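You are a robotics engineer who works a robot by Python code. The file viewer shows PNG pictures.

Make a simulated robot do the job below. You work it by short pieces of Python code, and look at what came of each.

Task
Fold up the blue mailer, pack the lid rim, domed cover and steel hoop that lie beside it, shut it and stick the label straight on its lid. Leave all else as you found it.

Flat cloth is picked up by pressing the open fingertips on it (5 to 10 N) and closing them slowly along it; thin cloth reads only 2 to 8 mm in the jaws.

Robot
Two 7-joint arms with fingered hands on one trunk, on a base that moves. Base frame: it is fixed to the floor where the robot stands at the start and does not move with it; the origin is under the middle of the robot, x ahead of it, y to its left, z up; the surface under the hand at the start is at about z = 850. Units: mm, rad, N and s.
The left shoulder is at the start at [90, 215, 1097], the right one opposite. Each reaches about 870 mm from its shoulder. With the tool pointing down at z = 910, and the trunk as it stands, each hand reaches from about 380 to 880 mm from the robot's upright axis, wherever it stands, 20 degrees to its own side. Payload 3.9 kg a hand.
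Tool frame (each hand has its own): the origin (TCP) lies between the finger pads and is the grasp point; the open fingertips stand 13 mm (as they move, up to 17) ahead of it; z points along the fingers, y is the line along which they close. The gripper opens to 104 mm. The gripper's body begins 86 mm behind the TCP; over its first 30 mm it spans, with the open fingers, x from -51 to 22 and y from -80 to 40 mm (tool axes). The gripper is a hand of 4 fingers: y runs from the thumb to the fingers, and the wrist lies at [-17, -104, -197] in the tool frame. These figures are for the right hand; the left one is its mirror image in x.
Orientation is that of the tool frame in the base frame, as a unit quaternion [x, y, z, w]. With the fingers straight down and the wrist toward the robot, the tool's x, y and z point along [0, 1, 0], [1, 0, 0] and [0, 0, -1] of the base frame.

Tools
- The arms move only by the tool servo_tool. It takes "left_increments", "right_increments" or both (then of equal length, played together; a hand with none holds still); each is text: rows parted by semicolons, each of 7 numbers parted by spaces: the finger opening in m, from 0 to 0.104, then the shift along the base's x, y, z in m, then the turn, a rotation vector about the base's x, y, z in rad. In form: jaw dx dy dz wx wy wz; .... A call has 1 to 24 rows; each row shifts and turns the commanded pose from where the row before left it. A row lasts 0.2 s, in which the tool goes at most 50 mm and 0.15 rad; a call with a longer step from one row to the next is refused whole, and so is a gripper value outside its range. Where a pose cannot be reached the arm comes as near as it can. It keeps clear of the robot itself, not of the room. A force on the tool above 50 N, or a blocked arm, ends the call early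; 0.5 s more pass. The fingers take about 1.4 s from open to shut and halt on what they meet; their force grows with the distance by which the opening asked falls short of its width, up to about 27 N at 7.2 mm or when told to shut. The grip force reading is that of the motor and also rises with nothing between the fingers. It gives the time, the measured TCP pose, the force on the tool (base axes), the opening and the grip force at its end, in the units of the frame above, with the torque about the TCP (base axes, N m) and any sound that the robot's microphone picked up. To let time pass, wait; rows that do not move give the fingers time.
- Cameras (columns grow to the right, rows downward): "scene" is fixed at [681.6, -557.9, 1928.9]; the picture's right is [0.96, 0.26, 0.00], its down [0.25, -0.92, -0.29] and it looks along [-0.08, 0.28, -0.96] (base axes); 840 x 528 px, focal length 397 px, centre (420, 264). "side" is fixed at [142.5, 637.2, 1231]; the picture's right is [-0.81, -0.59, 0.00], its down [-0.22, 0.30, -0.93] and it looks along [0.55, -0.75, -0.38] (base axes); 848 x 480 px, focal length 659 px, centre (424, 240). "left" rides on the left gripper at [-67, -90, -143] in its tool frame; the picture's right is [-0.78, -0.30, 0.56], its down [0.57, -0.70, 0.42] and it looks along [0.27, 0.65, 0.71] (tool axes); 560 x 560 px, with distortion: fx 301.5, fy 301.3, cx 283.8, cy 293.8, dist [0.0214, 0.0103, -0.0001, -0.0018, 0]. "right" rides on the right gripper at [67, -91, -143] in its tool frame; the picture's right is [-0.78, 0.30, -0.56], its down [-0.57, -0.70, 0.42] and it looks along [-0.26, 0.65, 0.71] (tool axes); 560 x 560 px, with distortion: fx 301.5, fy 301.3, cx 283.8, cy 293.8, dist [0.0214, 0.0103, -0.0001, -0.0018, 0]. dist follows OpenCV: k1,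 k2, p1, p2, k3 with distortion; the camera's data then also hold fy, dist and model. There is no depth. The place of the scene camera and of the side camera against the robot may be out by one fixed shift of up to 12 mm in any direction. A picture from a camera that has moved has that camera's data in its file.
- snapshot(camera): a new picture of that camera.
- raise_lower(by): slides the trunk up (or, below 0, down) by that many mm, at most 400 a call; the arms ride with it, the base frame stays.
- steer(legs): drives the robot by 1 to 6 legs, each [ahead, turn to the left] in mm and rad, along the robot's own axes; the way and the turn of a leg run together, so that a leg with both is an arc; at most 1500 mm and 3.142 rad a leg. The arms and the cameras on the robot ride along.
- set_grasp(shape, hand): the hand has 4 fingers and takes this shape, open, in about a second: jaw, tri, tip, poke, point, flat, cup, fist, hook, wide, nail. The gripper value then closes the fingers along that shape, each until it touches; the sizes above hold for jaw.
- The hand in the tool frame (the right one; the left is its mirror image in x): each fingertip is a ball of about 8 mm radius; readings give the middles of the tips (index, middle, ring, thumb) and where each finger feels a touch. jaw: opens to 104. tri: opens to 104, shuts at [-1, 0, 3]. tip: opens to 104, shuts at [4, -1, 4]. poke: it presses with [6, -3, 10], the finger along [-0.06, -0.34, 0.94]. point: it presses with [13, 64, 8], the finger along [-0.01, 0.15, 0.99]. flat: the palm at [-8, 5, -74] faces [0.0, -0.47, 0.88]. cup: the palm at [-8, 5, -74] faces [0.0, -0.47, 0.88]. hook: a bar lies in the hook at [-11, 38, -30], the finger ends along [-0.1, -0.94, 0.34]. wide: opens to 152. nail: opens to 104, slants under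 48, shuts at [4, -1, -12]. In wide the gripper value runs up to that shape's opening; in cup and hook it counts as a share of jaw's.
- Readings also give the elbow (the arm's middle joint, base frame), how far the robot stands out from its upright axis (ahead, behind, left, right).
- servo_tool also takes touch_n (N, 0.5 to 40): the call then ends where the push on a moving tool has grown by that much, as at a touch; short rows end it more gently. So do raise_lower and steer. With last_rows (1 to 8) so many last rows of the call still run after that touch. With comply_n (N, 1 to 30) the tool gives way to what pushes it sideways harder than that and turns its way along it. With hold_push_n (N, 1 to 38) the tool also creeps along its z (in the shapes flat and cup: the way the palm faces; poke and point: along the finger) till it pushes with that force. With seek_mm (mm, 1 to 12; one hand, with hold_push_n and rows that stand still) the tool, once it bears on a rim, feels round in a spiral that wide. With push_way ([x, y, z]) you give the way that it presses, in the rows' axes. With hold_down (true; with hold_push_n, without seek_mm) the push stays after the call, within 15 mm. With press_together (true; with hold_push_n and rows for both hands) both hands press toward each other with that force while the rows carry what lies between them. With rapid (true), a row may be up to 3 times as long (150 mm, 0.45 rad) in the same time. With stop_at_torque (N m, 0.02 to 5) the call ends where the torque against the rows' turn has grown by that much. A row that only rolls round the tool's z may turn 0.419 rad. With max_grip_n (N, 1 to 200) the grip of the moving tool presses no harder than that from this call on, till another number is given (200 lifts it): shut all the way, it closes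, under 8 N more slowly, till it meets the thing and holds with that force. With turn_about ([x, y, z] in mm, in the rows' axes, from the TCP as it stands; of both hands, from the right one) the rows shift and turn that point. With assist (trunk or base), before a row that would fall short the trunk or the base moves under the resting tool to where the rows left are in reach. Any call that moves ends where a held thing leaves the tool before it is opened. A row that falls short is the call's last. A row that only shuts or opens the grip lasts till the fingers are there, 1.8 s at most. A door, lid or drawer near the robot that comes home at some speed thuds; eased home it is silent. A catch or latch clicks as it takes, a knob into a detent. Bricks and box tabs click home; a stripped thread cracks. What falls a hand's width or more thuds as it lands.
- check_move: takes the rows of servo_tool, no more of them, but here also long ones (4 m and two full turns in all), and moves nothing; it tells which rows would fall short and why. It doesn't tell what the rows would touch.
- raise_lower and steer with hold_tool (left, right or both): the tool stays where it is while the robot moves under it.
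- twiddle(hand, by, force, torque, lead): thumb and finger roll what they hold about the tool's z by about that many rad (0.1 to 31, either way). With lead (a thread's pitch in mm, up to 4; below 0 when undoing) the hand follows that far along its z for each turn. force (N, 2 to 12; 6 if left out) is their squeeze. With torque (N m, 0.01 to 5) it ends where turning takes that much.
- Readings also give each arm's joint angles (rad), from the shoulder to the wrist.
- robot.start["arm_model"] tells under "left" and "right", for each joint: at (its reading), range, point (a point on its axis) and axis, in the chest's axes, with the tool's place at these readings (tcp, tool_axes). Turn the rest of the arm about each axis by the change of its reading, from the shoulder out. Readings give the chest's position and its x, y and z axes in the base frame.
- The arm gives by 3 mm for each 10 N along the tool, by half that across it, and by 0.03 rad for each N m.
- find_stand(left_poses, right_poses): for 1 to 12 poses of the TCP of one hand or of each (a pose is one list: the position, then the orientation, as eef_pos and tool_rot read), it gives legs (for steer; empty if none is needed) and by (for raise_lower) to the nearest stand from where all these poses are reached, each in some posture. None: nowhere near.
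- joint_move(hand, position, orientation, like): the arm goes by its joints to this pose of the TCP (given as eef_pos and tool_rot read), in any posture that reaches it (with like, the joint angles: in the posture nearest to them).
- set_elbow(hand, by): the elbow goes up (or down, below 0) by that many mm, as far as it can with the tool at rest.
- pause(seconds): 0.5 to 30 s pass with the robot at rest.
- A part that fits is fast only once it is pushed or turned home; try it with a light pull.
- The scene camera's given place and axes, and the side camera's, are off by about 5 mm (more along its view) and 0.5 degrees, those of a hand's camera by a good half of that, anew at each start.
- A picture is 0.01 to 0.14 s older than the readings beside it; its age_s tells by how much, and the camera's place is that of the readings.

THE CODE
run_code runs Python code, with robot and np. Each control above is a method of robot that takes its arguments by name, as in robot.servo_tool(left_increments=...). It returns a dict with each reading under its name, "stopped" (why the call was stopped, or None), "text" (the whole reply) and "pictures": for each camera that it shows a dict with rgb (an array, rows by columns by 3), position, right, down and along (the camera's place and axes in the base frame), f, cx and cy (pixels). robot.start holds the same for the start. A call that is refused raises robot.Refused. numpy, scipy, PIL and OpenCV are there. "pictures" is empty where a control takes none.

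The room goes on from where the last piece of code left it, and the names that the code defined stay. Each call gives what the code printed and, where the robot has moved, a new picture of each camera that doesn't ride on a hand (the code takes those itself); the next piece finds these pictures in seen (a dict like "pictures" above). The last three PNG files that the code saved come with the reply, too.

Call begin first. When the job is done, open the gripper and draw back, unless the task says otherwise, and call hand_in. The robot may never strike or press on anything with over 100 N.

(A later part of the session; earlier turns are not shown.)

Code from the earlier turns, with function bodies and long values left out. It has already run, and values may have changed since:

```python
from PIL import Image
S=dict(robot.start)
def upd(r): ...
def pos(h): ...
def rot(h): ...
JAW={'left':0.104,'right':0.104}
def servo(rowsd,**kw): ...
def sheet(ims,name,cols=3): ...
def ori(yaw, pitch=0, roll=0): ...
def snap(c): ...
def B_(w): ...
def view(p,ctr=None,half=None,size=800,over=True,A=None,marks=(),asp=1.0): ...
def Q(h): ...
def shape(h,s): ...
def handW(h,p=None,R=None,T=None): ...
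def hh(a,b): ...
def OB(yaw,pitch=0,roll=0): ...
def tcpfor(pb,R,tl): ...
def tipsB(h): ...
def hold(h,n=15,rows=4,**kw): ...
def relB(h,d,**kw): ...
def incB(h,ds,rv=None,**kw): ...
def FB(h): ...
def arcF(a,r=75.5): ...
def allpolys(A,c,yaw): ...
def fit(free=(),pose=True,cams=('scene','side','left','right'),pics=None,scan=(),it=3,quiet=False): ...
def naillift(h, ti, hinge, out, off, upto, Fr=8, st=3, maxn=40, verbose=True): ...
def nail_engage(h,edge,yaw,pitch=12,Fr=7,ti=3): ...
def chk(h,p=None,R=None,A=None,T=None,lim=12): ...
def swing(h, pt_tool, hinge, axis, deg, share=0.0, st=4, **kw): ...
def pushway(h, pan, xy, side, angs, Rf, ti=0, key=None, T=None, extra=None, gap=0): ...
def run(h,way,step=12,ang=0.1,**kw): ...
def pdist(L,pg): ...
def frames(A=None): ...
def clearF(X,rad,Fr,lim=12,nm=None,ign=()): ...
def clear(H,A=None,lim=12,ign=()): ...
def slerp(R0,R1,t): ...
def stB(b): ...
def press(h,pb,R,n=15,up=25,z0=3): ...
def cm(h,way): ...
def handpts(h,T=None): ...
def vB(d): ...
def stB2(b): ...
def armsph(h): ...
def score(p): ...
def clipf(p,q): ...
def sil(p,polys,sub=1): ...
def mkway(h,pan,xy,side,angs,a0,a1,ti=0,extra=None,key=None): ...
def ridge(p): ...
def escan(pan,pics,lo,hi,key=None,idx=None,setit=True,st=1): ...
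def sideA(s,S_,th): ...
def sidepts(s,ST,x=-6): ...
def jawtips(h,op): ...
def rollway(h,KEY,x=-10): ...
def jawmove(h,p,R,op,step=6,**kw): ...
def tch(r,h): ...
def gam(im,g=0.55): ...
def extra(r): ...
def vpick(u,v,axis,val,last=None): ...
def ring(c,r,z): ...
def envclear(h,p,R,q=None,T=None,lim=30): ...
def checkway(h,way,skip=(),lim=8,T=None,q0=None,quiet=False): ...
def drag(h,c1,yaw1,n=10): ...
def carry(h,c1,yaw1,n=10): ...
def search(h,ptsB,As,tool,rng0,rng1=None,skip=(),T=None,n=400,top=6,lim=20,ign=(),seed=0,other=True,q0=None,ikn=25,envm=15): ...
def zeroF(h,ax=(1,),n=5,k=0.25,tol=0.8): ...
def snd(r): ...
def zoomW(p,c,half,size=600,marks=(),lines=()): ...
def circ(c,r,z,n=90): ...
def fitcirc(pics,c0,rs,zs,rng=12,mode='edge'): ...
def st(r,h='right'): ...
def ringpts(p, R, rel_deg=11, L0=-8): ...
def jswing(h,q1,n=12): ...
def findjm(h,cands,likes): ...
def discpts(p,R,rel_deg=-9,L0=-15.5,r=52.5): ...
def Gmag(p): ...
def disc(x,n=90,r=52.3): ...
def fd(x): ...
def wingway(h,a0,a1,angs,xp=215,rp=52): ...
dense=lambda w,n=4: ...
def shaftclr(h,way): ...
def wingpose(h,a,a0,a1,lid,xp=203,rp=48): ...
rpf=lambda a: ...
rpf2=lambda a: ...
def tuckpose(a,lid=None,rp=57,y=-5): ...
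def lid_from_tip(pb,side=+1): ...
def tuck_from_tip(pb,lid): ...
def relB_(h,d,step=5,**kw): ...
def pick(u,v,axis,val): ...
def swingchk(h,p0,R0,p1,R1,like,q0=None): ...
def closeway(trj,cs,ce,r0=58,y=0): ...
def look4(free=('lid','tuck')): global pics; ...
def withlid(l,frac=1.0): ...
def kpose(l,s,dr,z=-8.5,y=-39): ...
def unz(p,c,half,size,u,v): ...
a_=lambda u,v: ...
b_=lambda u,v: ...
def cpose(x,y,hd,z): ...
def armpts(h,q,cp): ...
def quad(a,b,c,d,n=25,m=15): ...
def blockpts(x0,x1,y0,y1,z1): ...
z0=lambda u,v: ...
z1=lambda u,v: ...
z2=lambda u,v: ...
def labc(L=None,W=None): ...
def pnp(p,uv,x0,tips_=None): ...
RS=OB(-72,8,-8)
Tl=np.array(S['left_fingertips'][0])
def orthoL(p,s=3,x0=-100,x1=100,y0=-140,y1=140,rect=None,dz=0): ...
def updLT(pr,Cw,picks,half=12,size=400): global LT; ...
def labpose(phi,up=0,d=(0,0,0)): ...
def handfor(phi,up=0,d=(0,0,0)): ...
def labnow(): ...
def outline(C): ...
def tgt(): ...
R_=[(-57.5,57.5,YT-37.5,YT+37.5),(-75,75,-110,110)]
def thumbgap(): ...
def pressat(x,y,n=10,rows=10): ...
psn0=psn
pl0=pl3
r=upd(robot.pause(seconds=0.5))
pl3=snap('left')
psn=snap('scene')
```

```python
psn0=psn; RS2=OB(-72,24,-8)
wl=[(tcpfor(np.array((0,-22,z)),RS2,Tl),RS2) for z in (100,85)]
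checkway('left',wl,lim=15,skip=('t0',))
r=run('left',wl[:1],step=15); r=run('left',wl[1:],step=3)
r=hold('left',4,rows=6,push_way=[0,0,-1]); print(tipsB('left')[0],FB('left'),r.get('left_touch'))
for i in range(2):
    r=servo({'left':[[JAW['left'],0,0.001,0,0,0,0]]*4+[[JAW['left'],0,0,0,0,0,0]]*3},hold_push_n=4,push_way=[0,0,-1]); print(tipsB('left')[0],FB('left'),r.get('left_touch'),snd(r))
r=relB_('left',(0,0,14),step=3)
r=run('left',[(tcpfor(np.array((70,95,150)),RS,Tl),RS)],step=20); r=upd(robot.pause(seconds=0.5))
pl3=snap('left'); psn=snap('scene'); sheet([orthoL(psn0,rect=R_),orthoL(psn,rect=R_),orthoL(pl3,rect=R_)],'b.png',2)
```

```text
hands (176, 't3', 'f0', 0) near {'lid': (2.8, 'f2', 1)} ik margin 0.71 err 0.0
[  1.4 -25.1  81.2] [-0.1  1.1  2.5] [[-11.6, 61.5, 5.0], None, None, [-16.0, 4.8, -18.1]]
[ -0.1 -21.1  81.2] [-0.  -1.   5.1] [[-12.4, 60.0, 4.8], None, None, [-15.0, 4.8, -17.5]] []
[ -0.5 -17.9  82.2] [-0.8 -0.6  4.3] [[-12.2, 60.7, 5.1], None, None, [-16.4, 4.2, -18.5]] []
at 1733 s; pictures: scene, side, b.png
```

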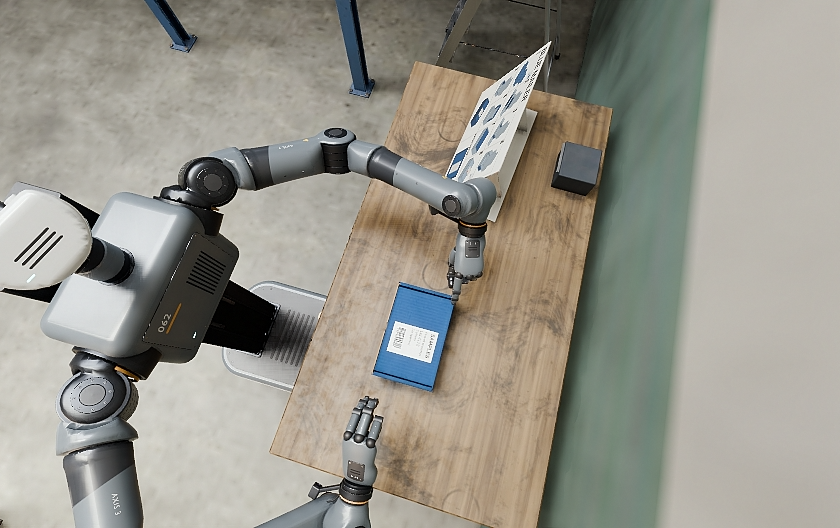

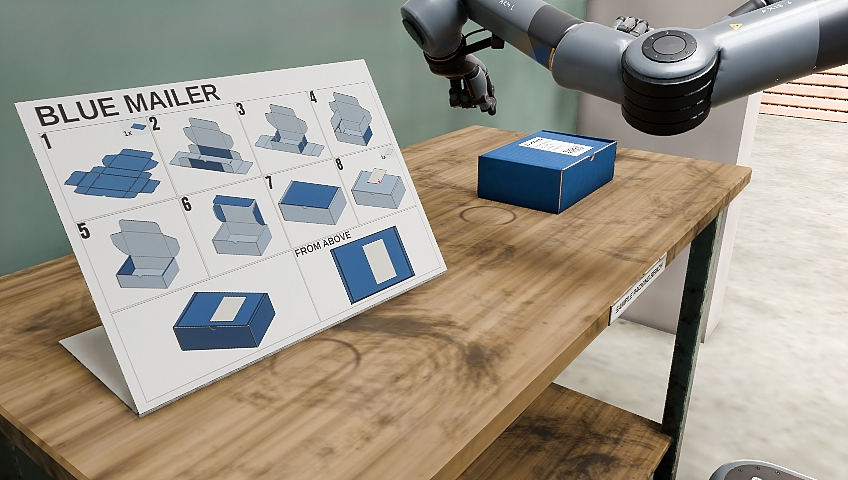

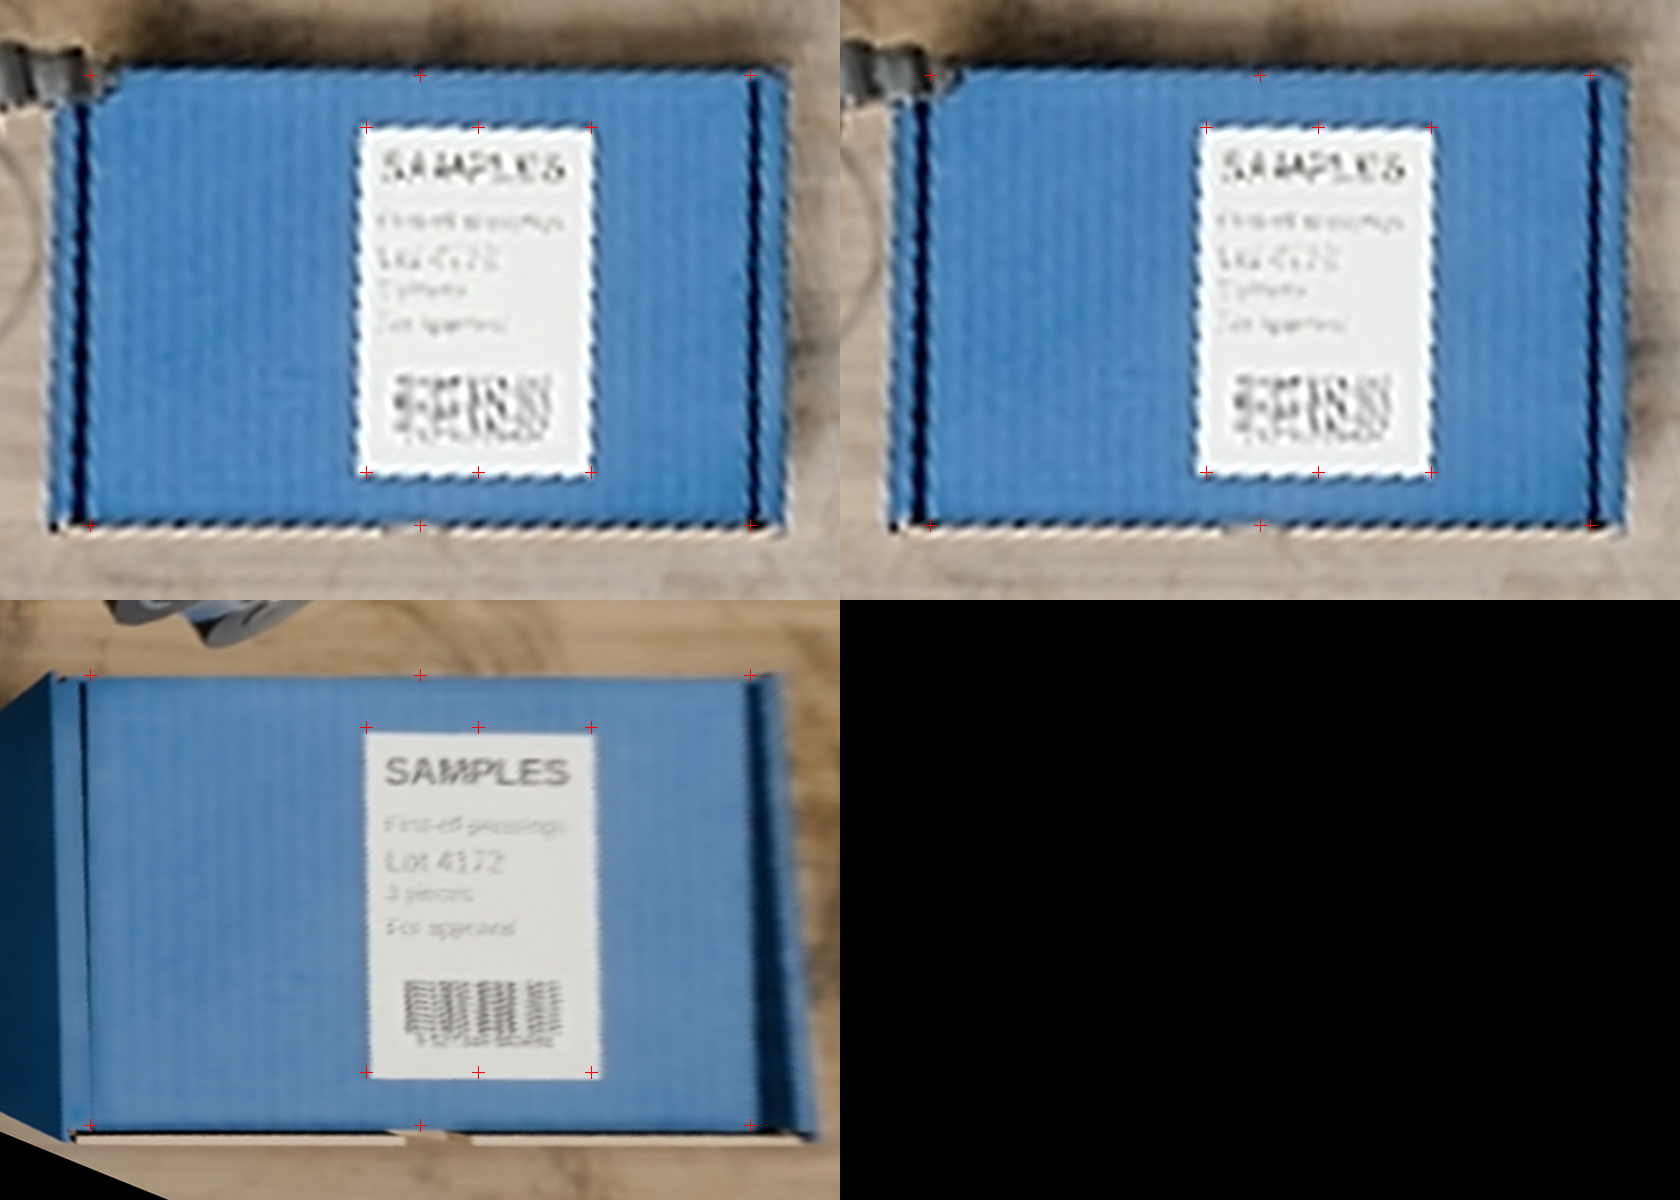

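```python
psn0=psn; RS3=OB(-80,4,-4)
wl=[(tcpfor(np.array((0,34,z)),RS3,Tl),RS3) for z in (100,84)]
r=run('left',wl[:1],step=15); r=run('left',wl[1:],step=3)
r=hold('left',2.5,rows=6,push_way=[0,0,-1]); print(tipsB('left')[0],FB('left'),r.get('left_touch'))
for i in range(6):
    r=servo({'left':[[JAW['left'],0,-0.001,0,0,0,0]]*3+[[JAW['left'],0,0,0,0,0,0]]*2},hold_push_n=2.5,push_way=[0,0,-1]); t_=r.get('left_touch')
    print(tipsB('left')[0],FB('left'),None if not t_ or t_[0] is None else B_(pos('left')+rot('left').apply(t_[0])).round(1),snd(r))
    if tipsB('left')[0][1]<15.5: break
r=relB_('left',(0,0,14),step=3)
r=run('left',[(tcpfor(np.array((70,95,150)),RS,Tl),RS)],step=20); r=upd(robot.pause(seconds=0.5))
pl3=snap('left'); psn=snap('scene'); sheet([orthoL(psn0,rect=R_),orthoL(psn,rect=R_),orthoL(pl3,rect=R_)],'b.png',2)
```

```text
[-0.9 32.5 82.7] [-0.5  1.   3. ] [[-13.0, 62.5, 5.7], None, None, None]
[-2.7 30.4 81.2] [0.6 0.9 4.2] [-2.1 30.9 75.2] []
[-2.  26.9 82.7] [-0.6  1.2  2.8] [-1.9 27.3 75.3] []
[-1.5 24.5 82. ] [-0.7  1.   2.6] [ 0.7 20.8 76. ] []
[-2.6 24.4 84. ] [0.3 2.7 3.2] [-0.  20.5 78.1] []
[-3.  16.7 82.8] [0.  1.  2.5] [-1.6 16.1 76.1] []
[-1.8 14.8 82.9] [ 0.1 -1.   2.6] [-1.1 14.2 77.3] []
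at 1749 s; pictures: scene, side, b.png
```

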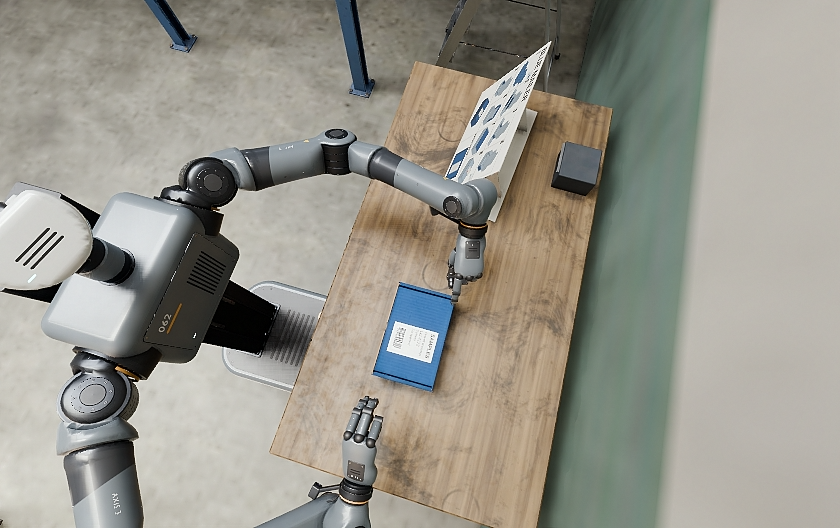

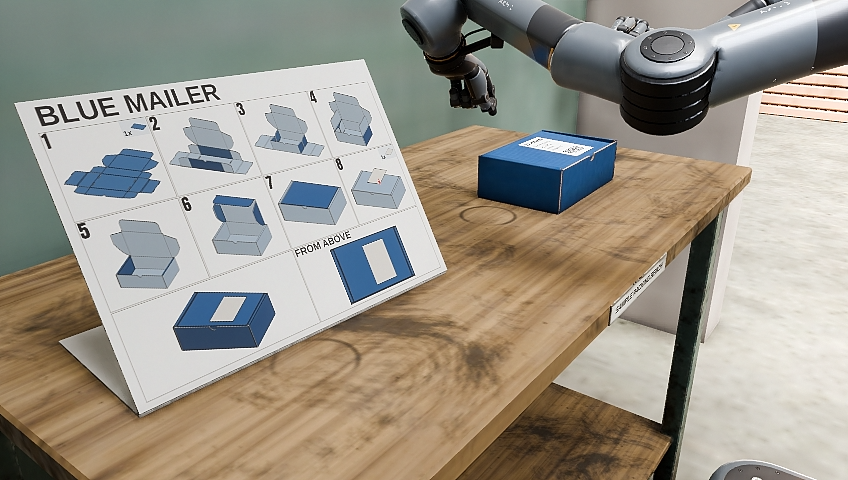

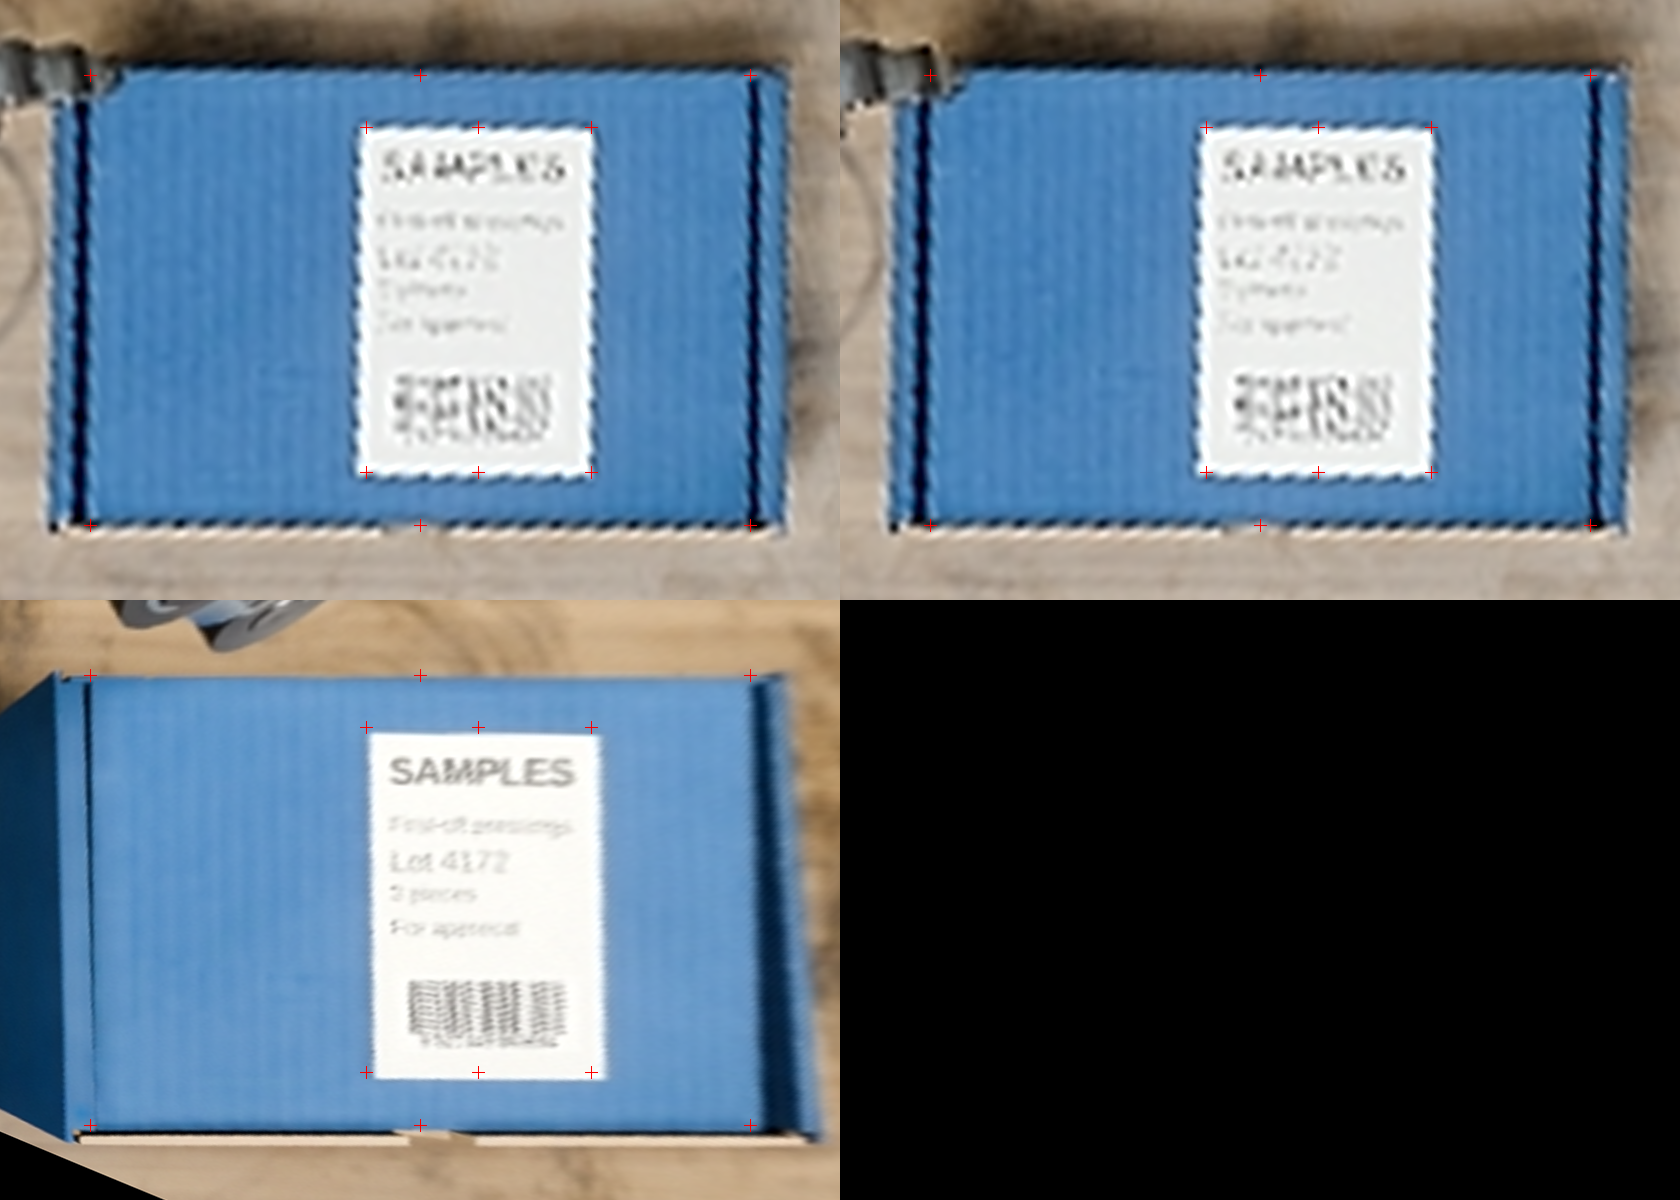

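```python
pressat(0,8,10,rows=8); pressat(0,-20,12,rows=10)
wl=[(tcpfor(np.array((0,60,200)),RS,Tl),RS),(np.array([570,-260,1150.]),OB(-45,10,-8))]
cm('left',wl); r=run('left',wl,step=25)
wr=[(np.array([560,-660,1120.]),ori(55,25,0))]; cm('right',wr); r=run('right',wr,step=25)
r=shape('left','jaw'); r=shape('right','jaw')
r=upd(robot.steer(legs=[[-130,0]])); print(r['stopped'],S['robot x, y, heading'])
r=upd(robot.pause(seconds=20)); print(pos('left'),pos('right'),S['left_grip_width'],S['right_grip_width'],snd(r))
pics=[snap(c) for c in ['scene','side','left','right']]
sheet([view(pics[0],(0,0,60),170,700,over=False),view(pics[1],(0,0,40),170,700,over=False),view(pics[2],size=700,over=False),view(pics[3],size=700,over=False)],'a.png',2)
st0=robot.start['pictures']
sheet([Image.fromarray(st0['scene']['rgb']),Image.fromarray(pics[0]['rgb']),Image.fromarray(st0['side']['rgb']),Image.fromarray(pics[1]['rgb'])],'b.png',2)
```

```text
(0, 8) None [ 1.1  6.3 81. ] [-1.6  2.5  9.3] []
(0, -20) None [  1.2 -21.7  80.3] [-2.   3.5 13.1] []
every row is in reach
left fingertips at the last pose, as now bent (base frame): [[602.0, -307.0, 1161.0], [571.0, -235.0, 1202.0], [582.0, -218.0, 1204.0], [577.0, -287.0, 1183.0]]
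every row is in reach
right fingertips at the last pose, as now bent (base frame): [[560.0, -646.0, 1122.0], [577.0, -656.0, 1122.0], [568.0, -702.0, 1166.0], [553.0, -670.0, 1111.0]]
None [-61.0, -515.7, -0.001]
[ 436.9 -258.5 1149.8] [ 429.  -660.8 1120.8] 100.9 104.0 []
at 1791 s; pictures: scene, side, a.png, b.png
```

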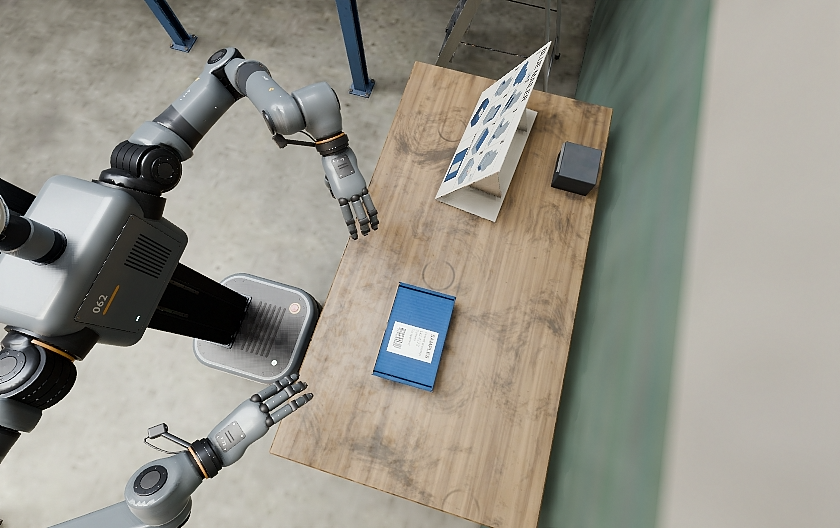

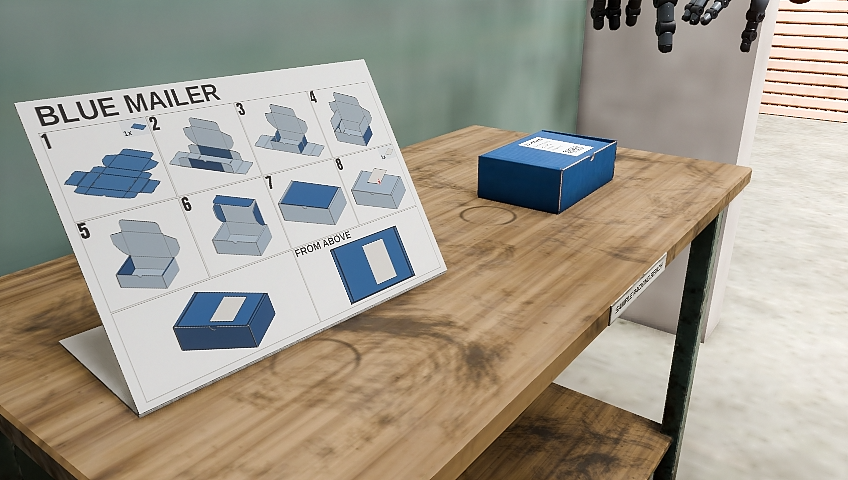

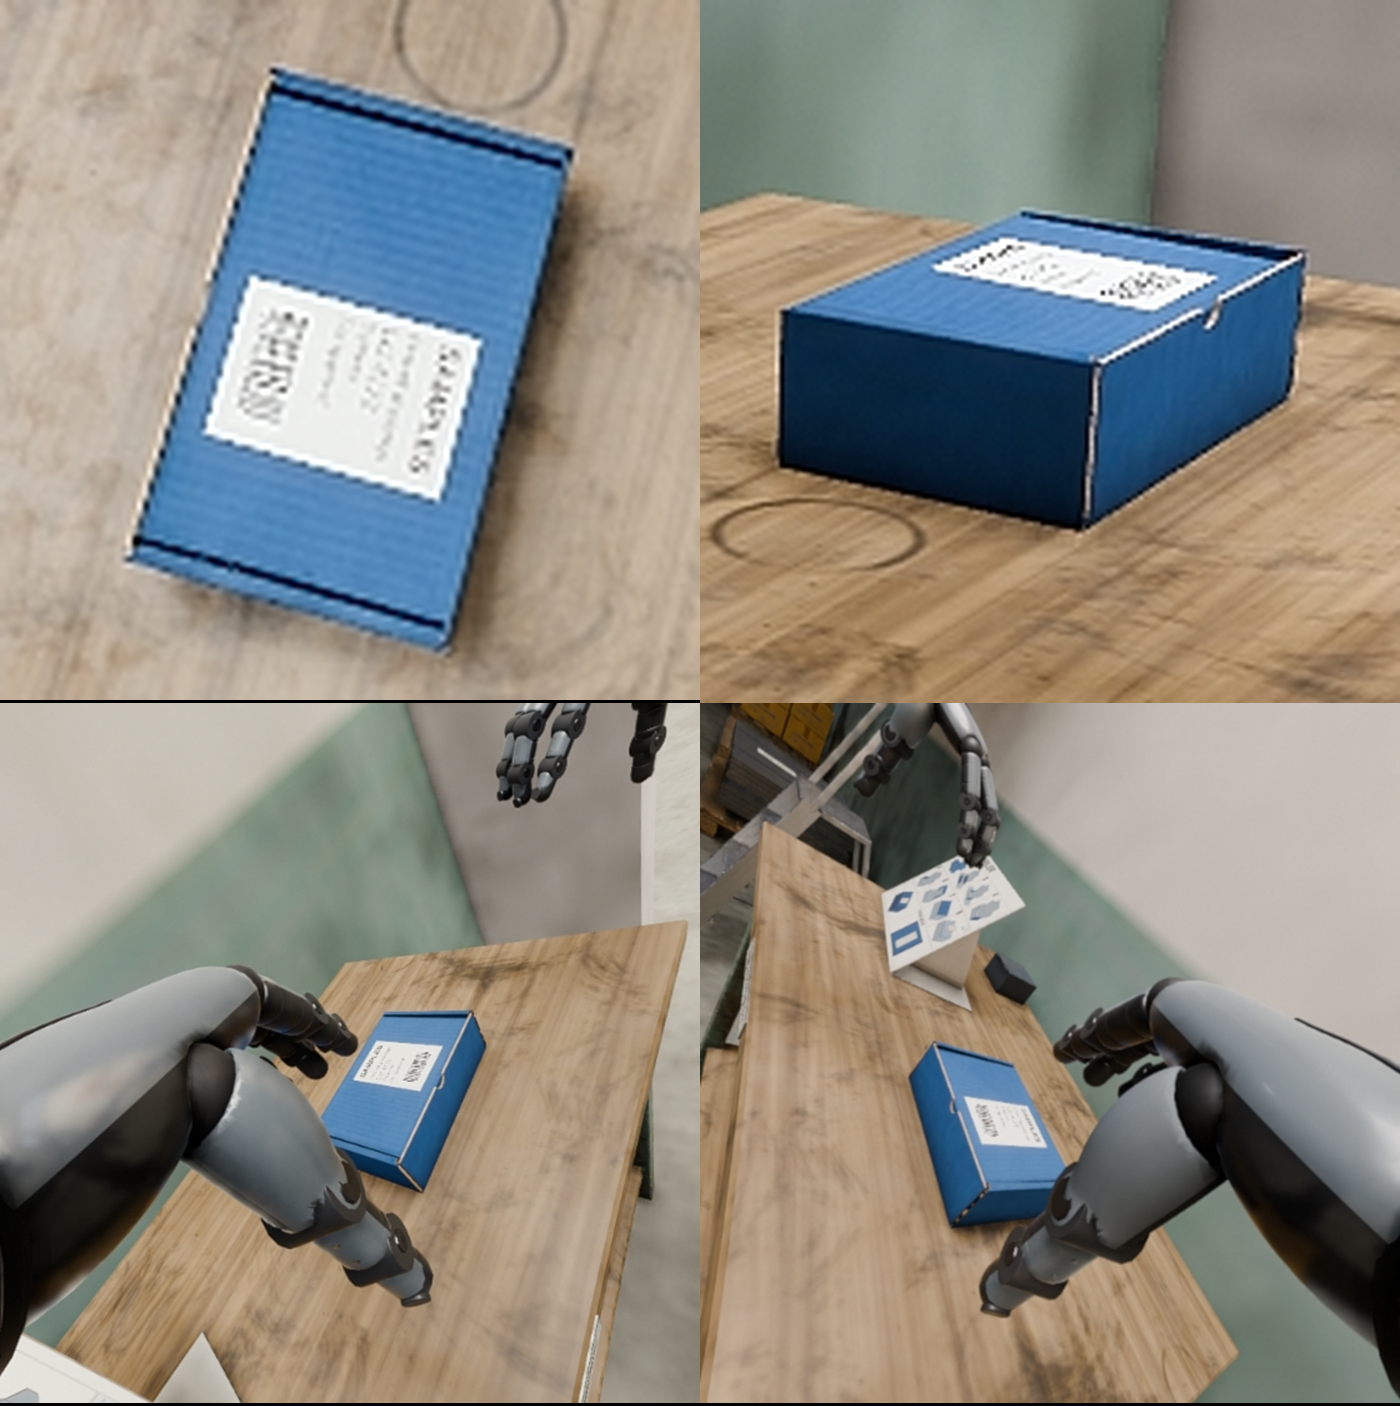

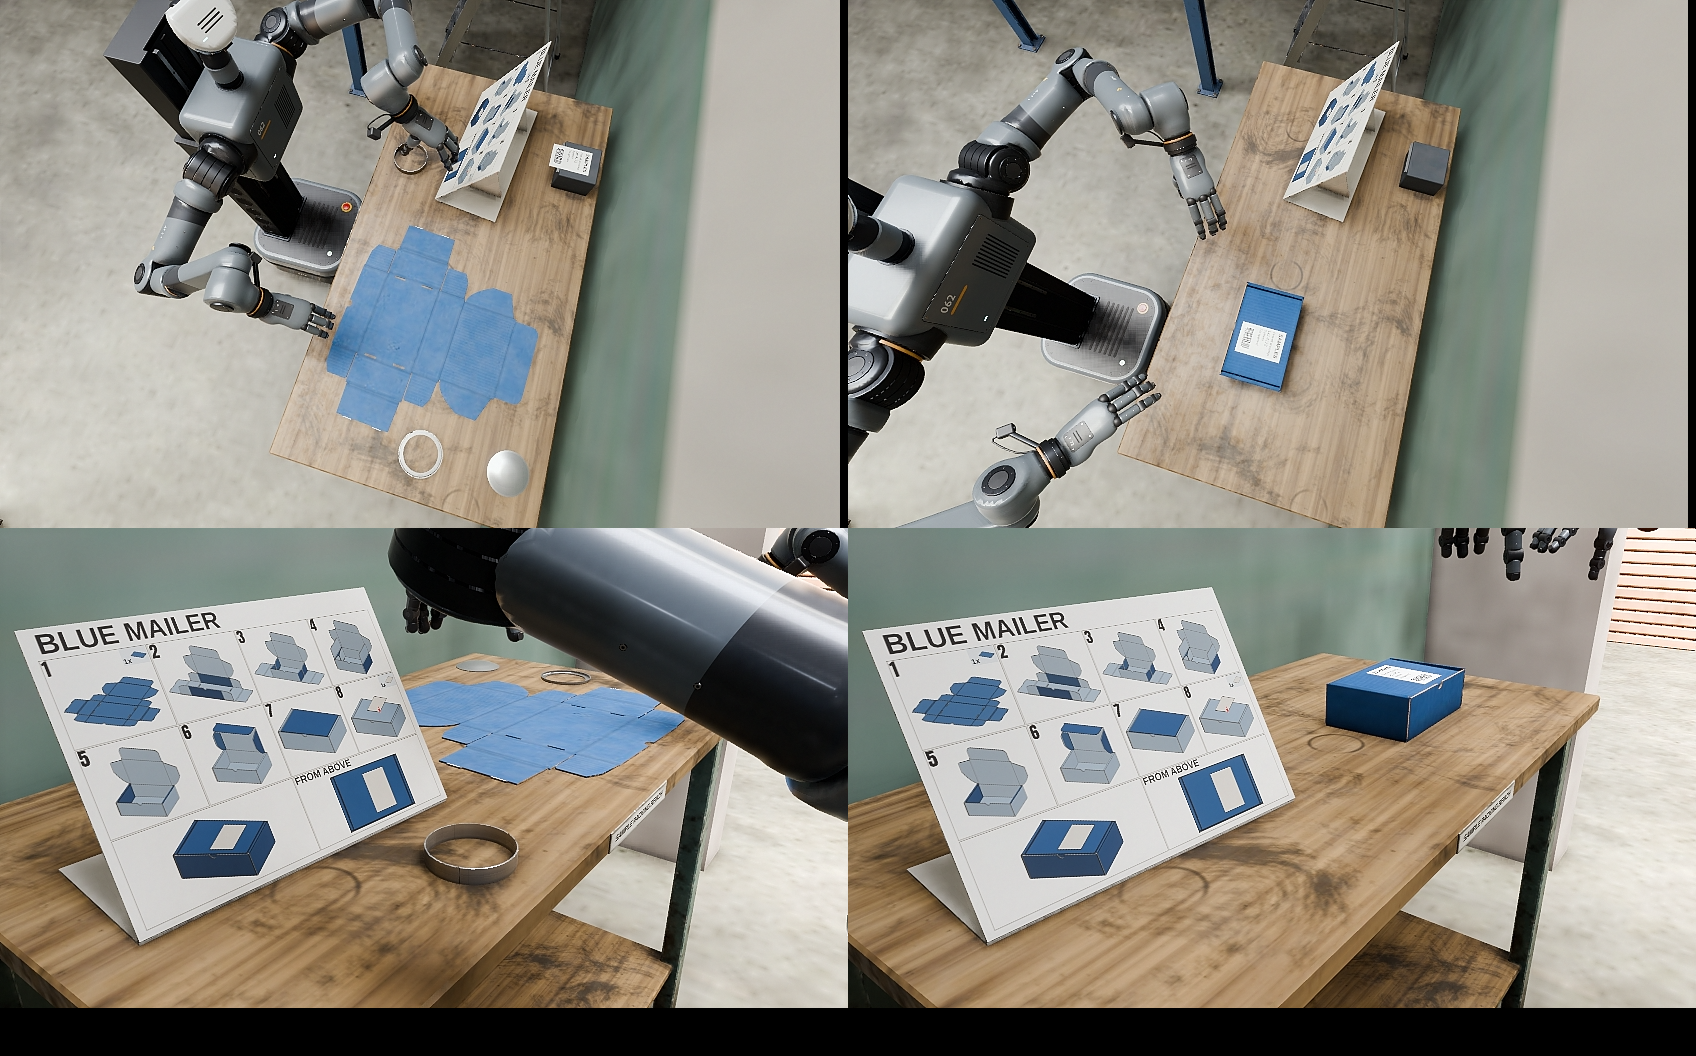

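Request:
hand_in()

```text
Handed in.
```

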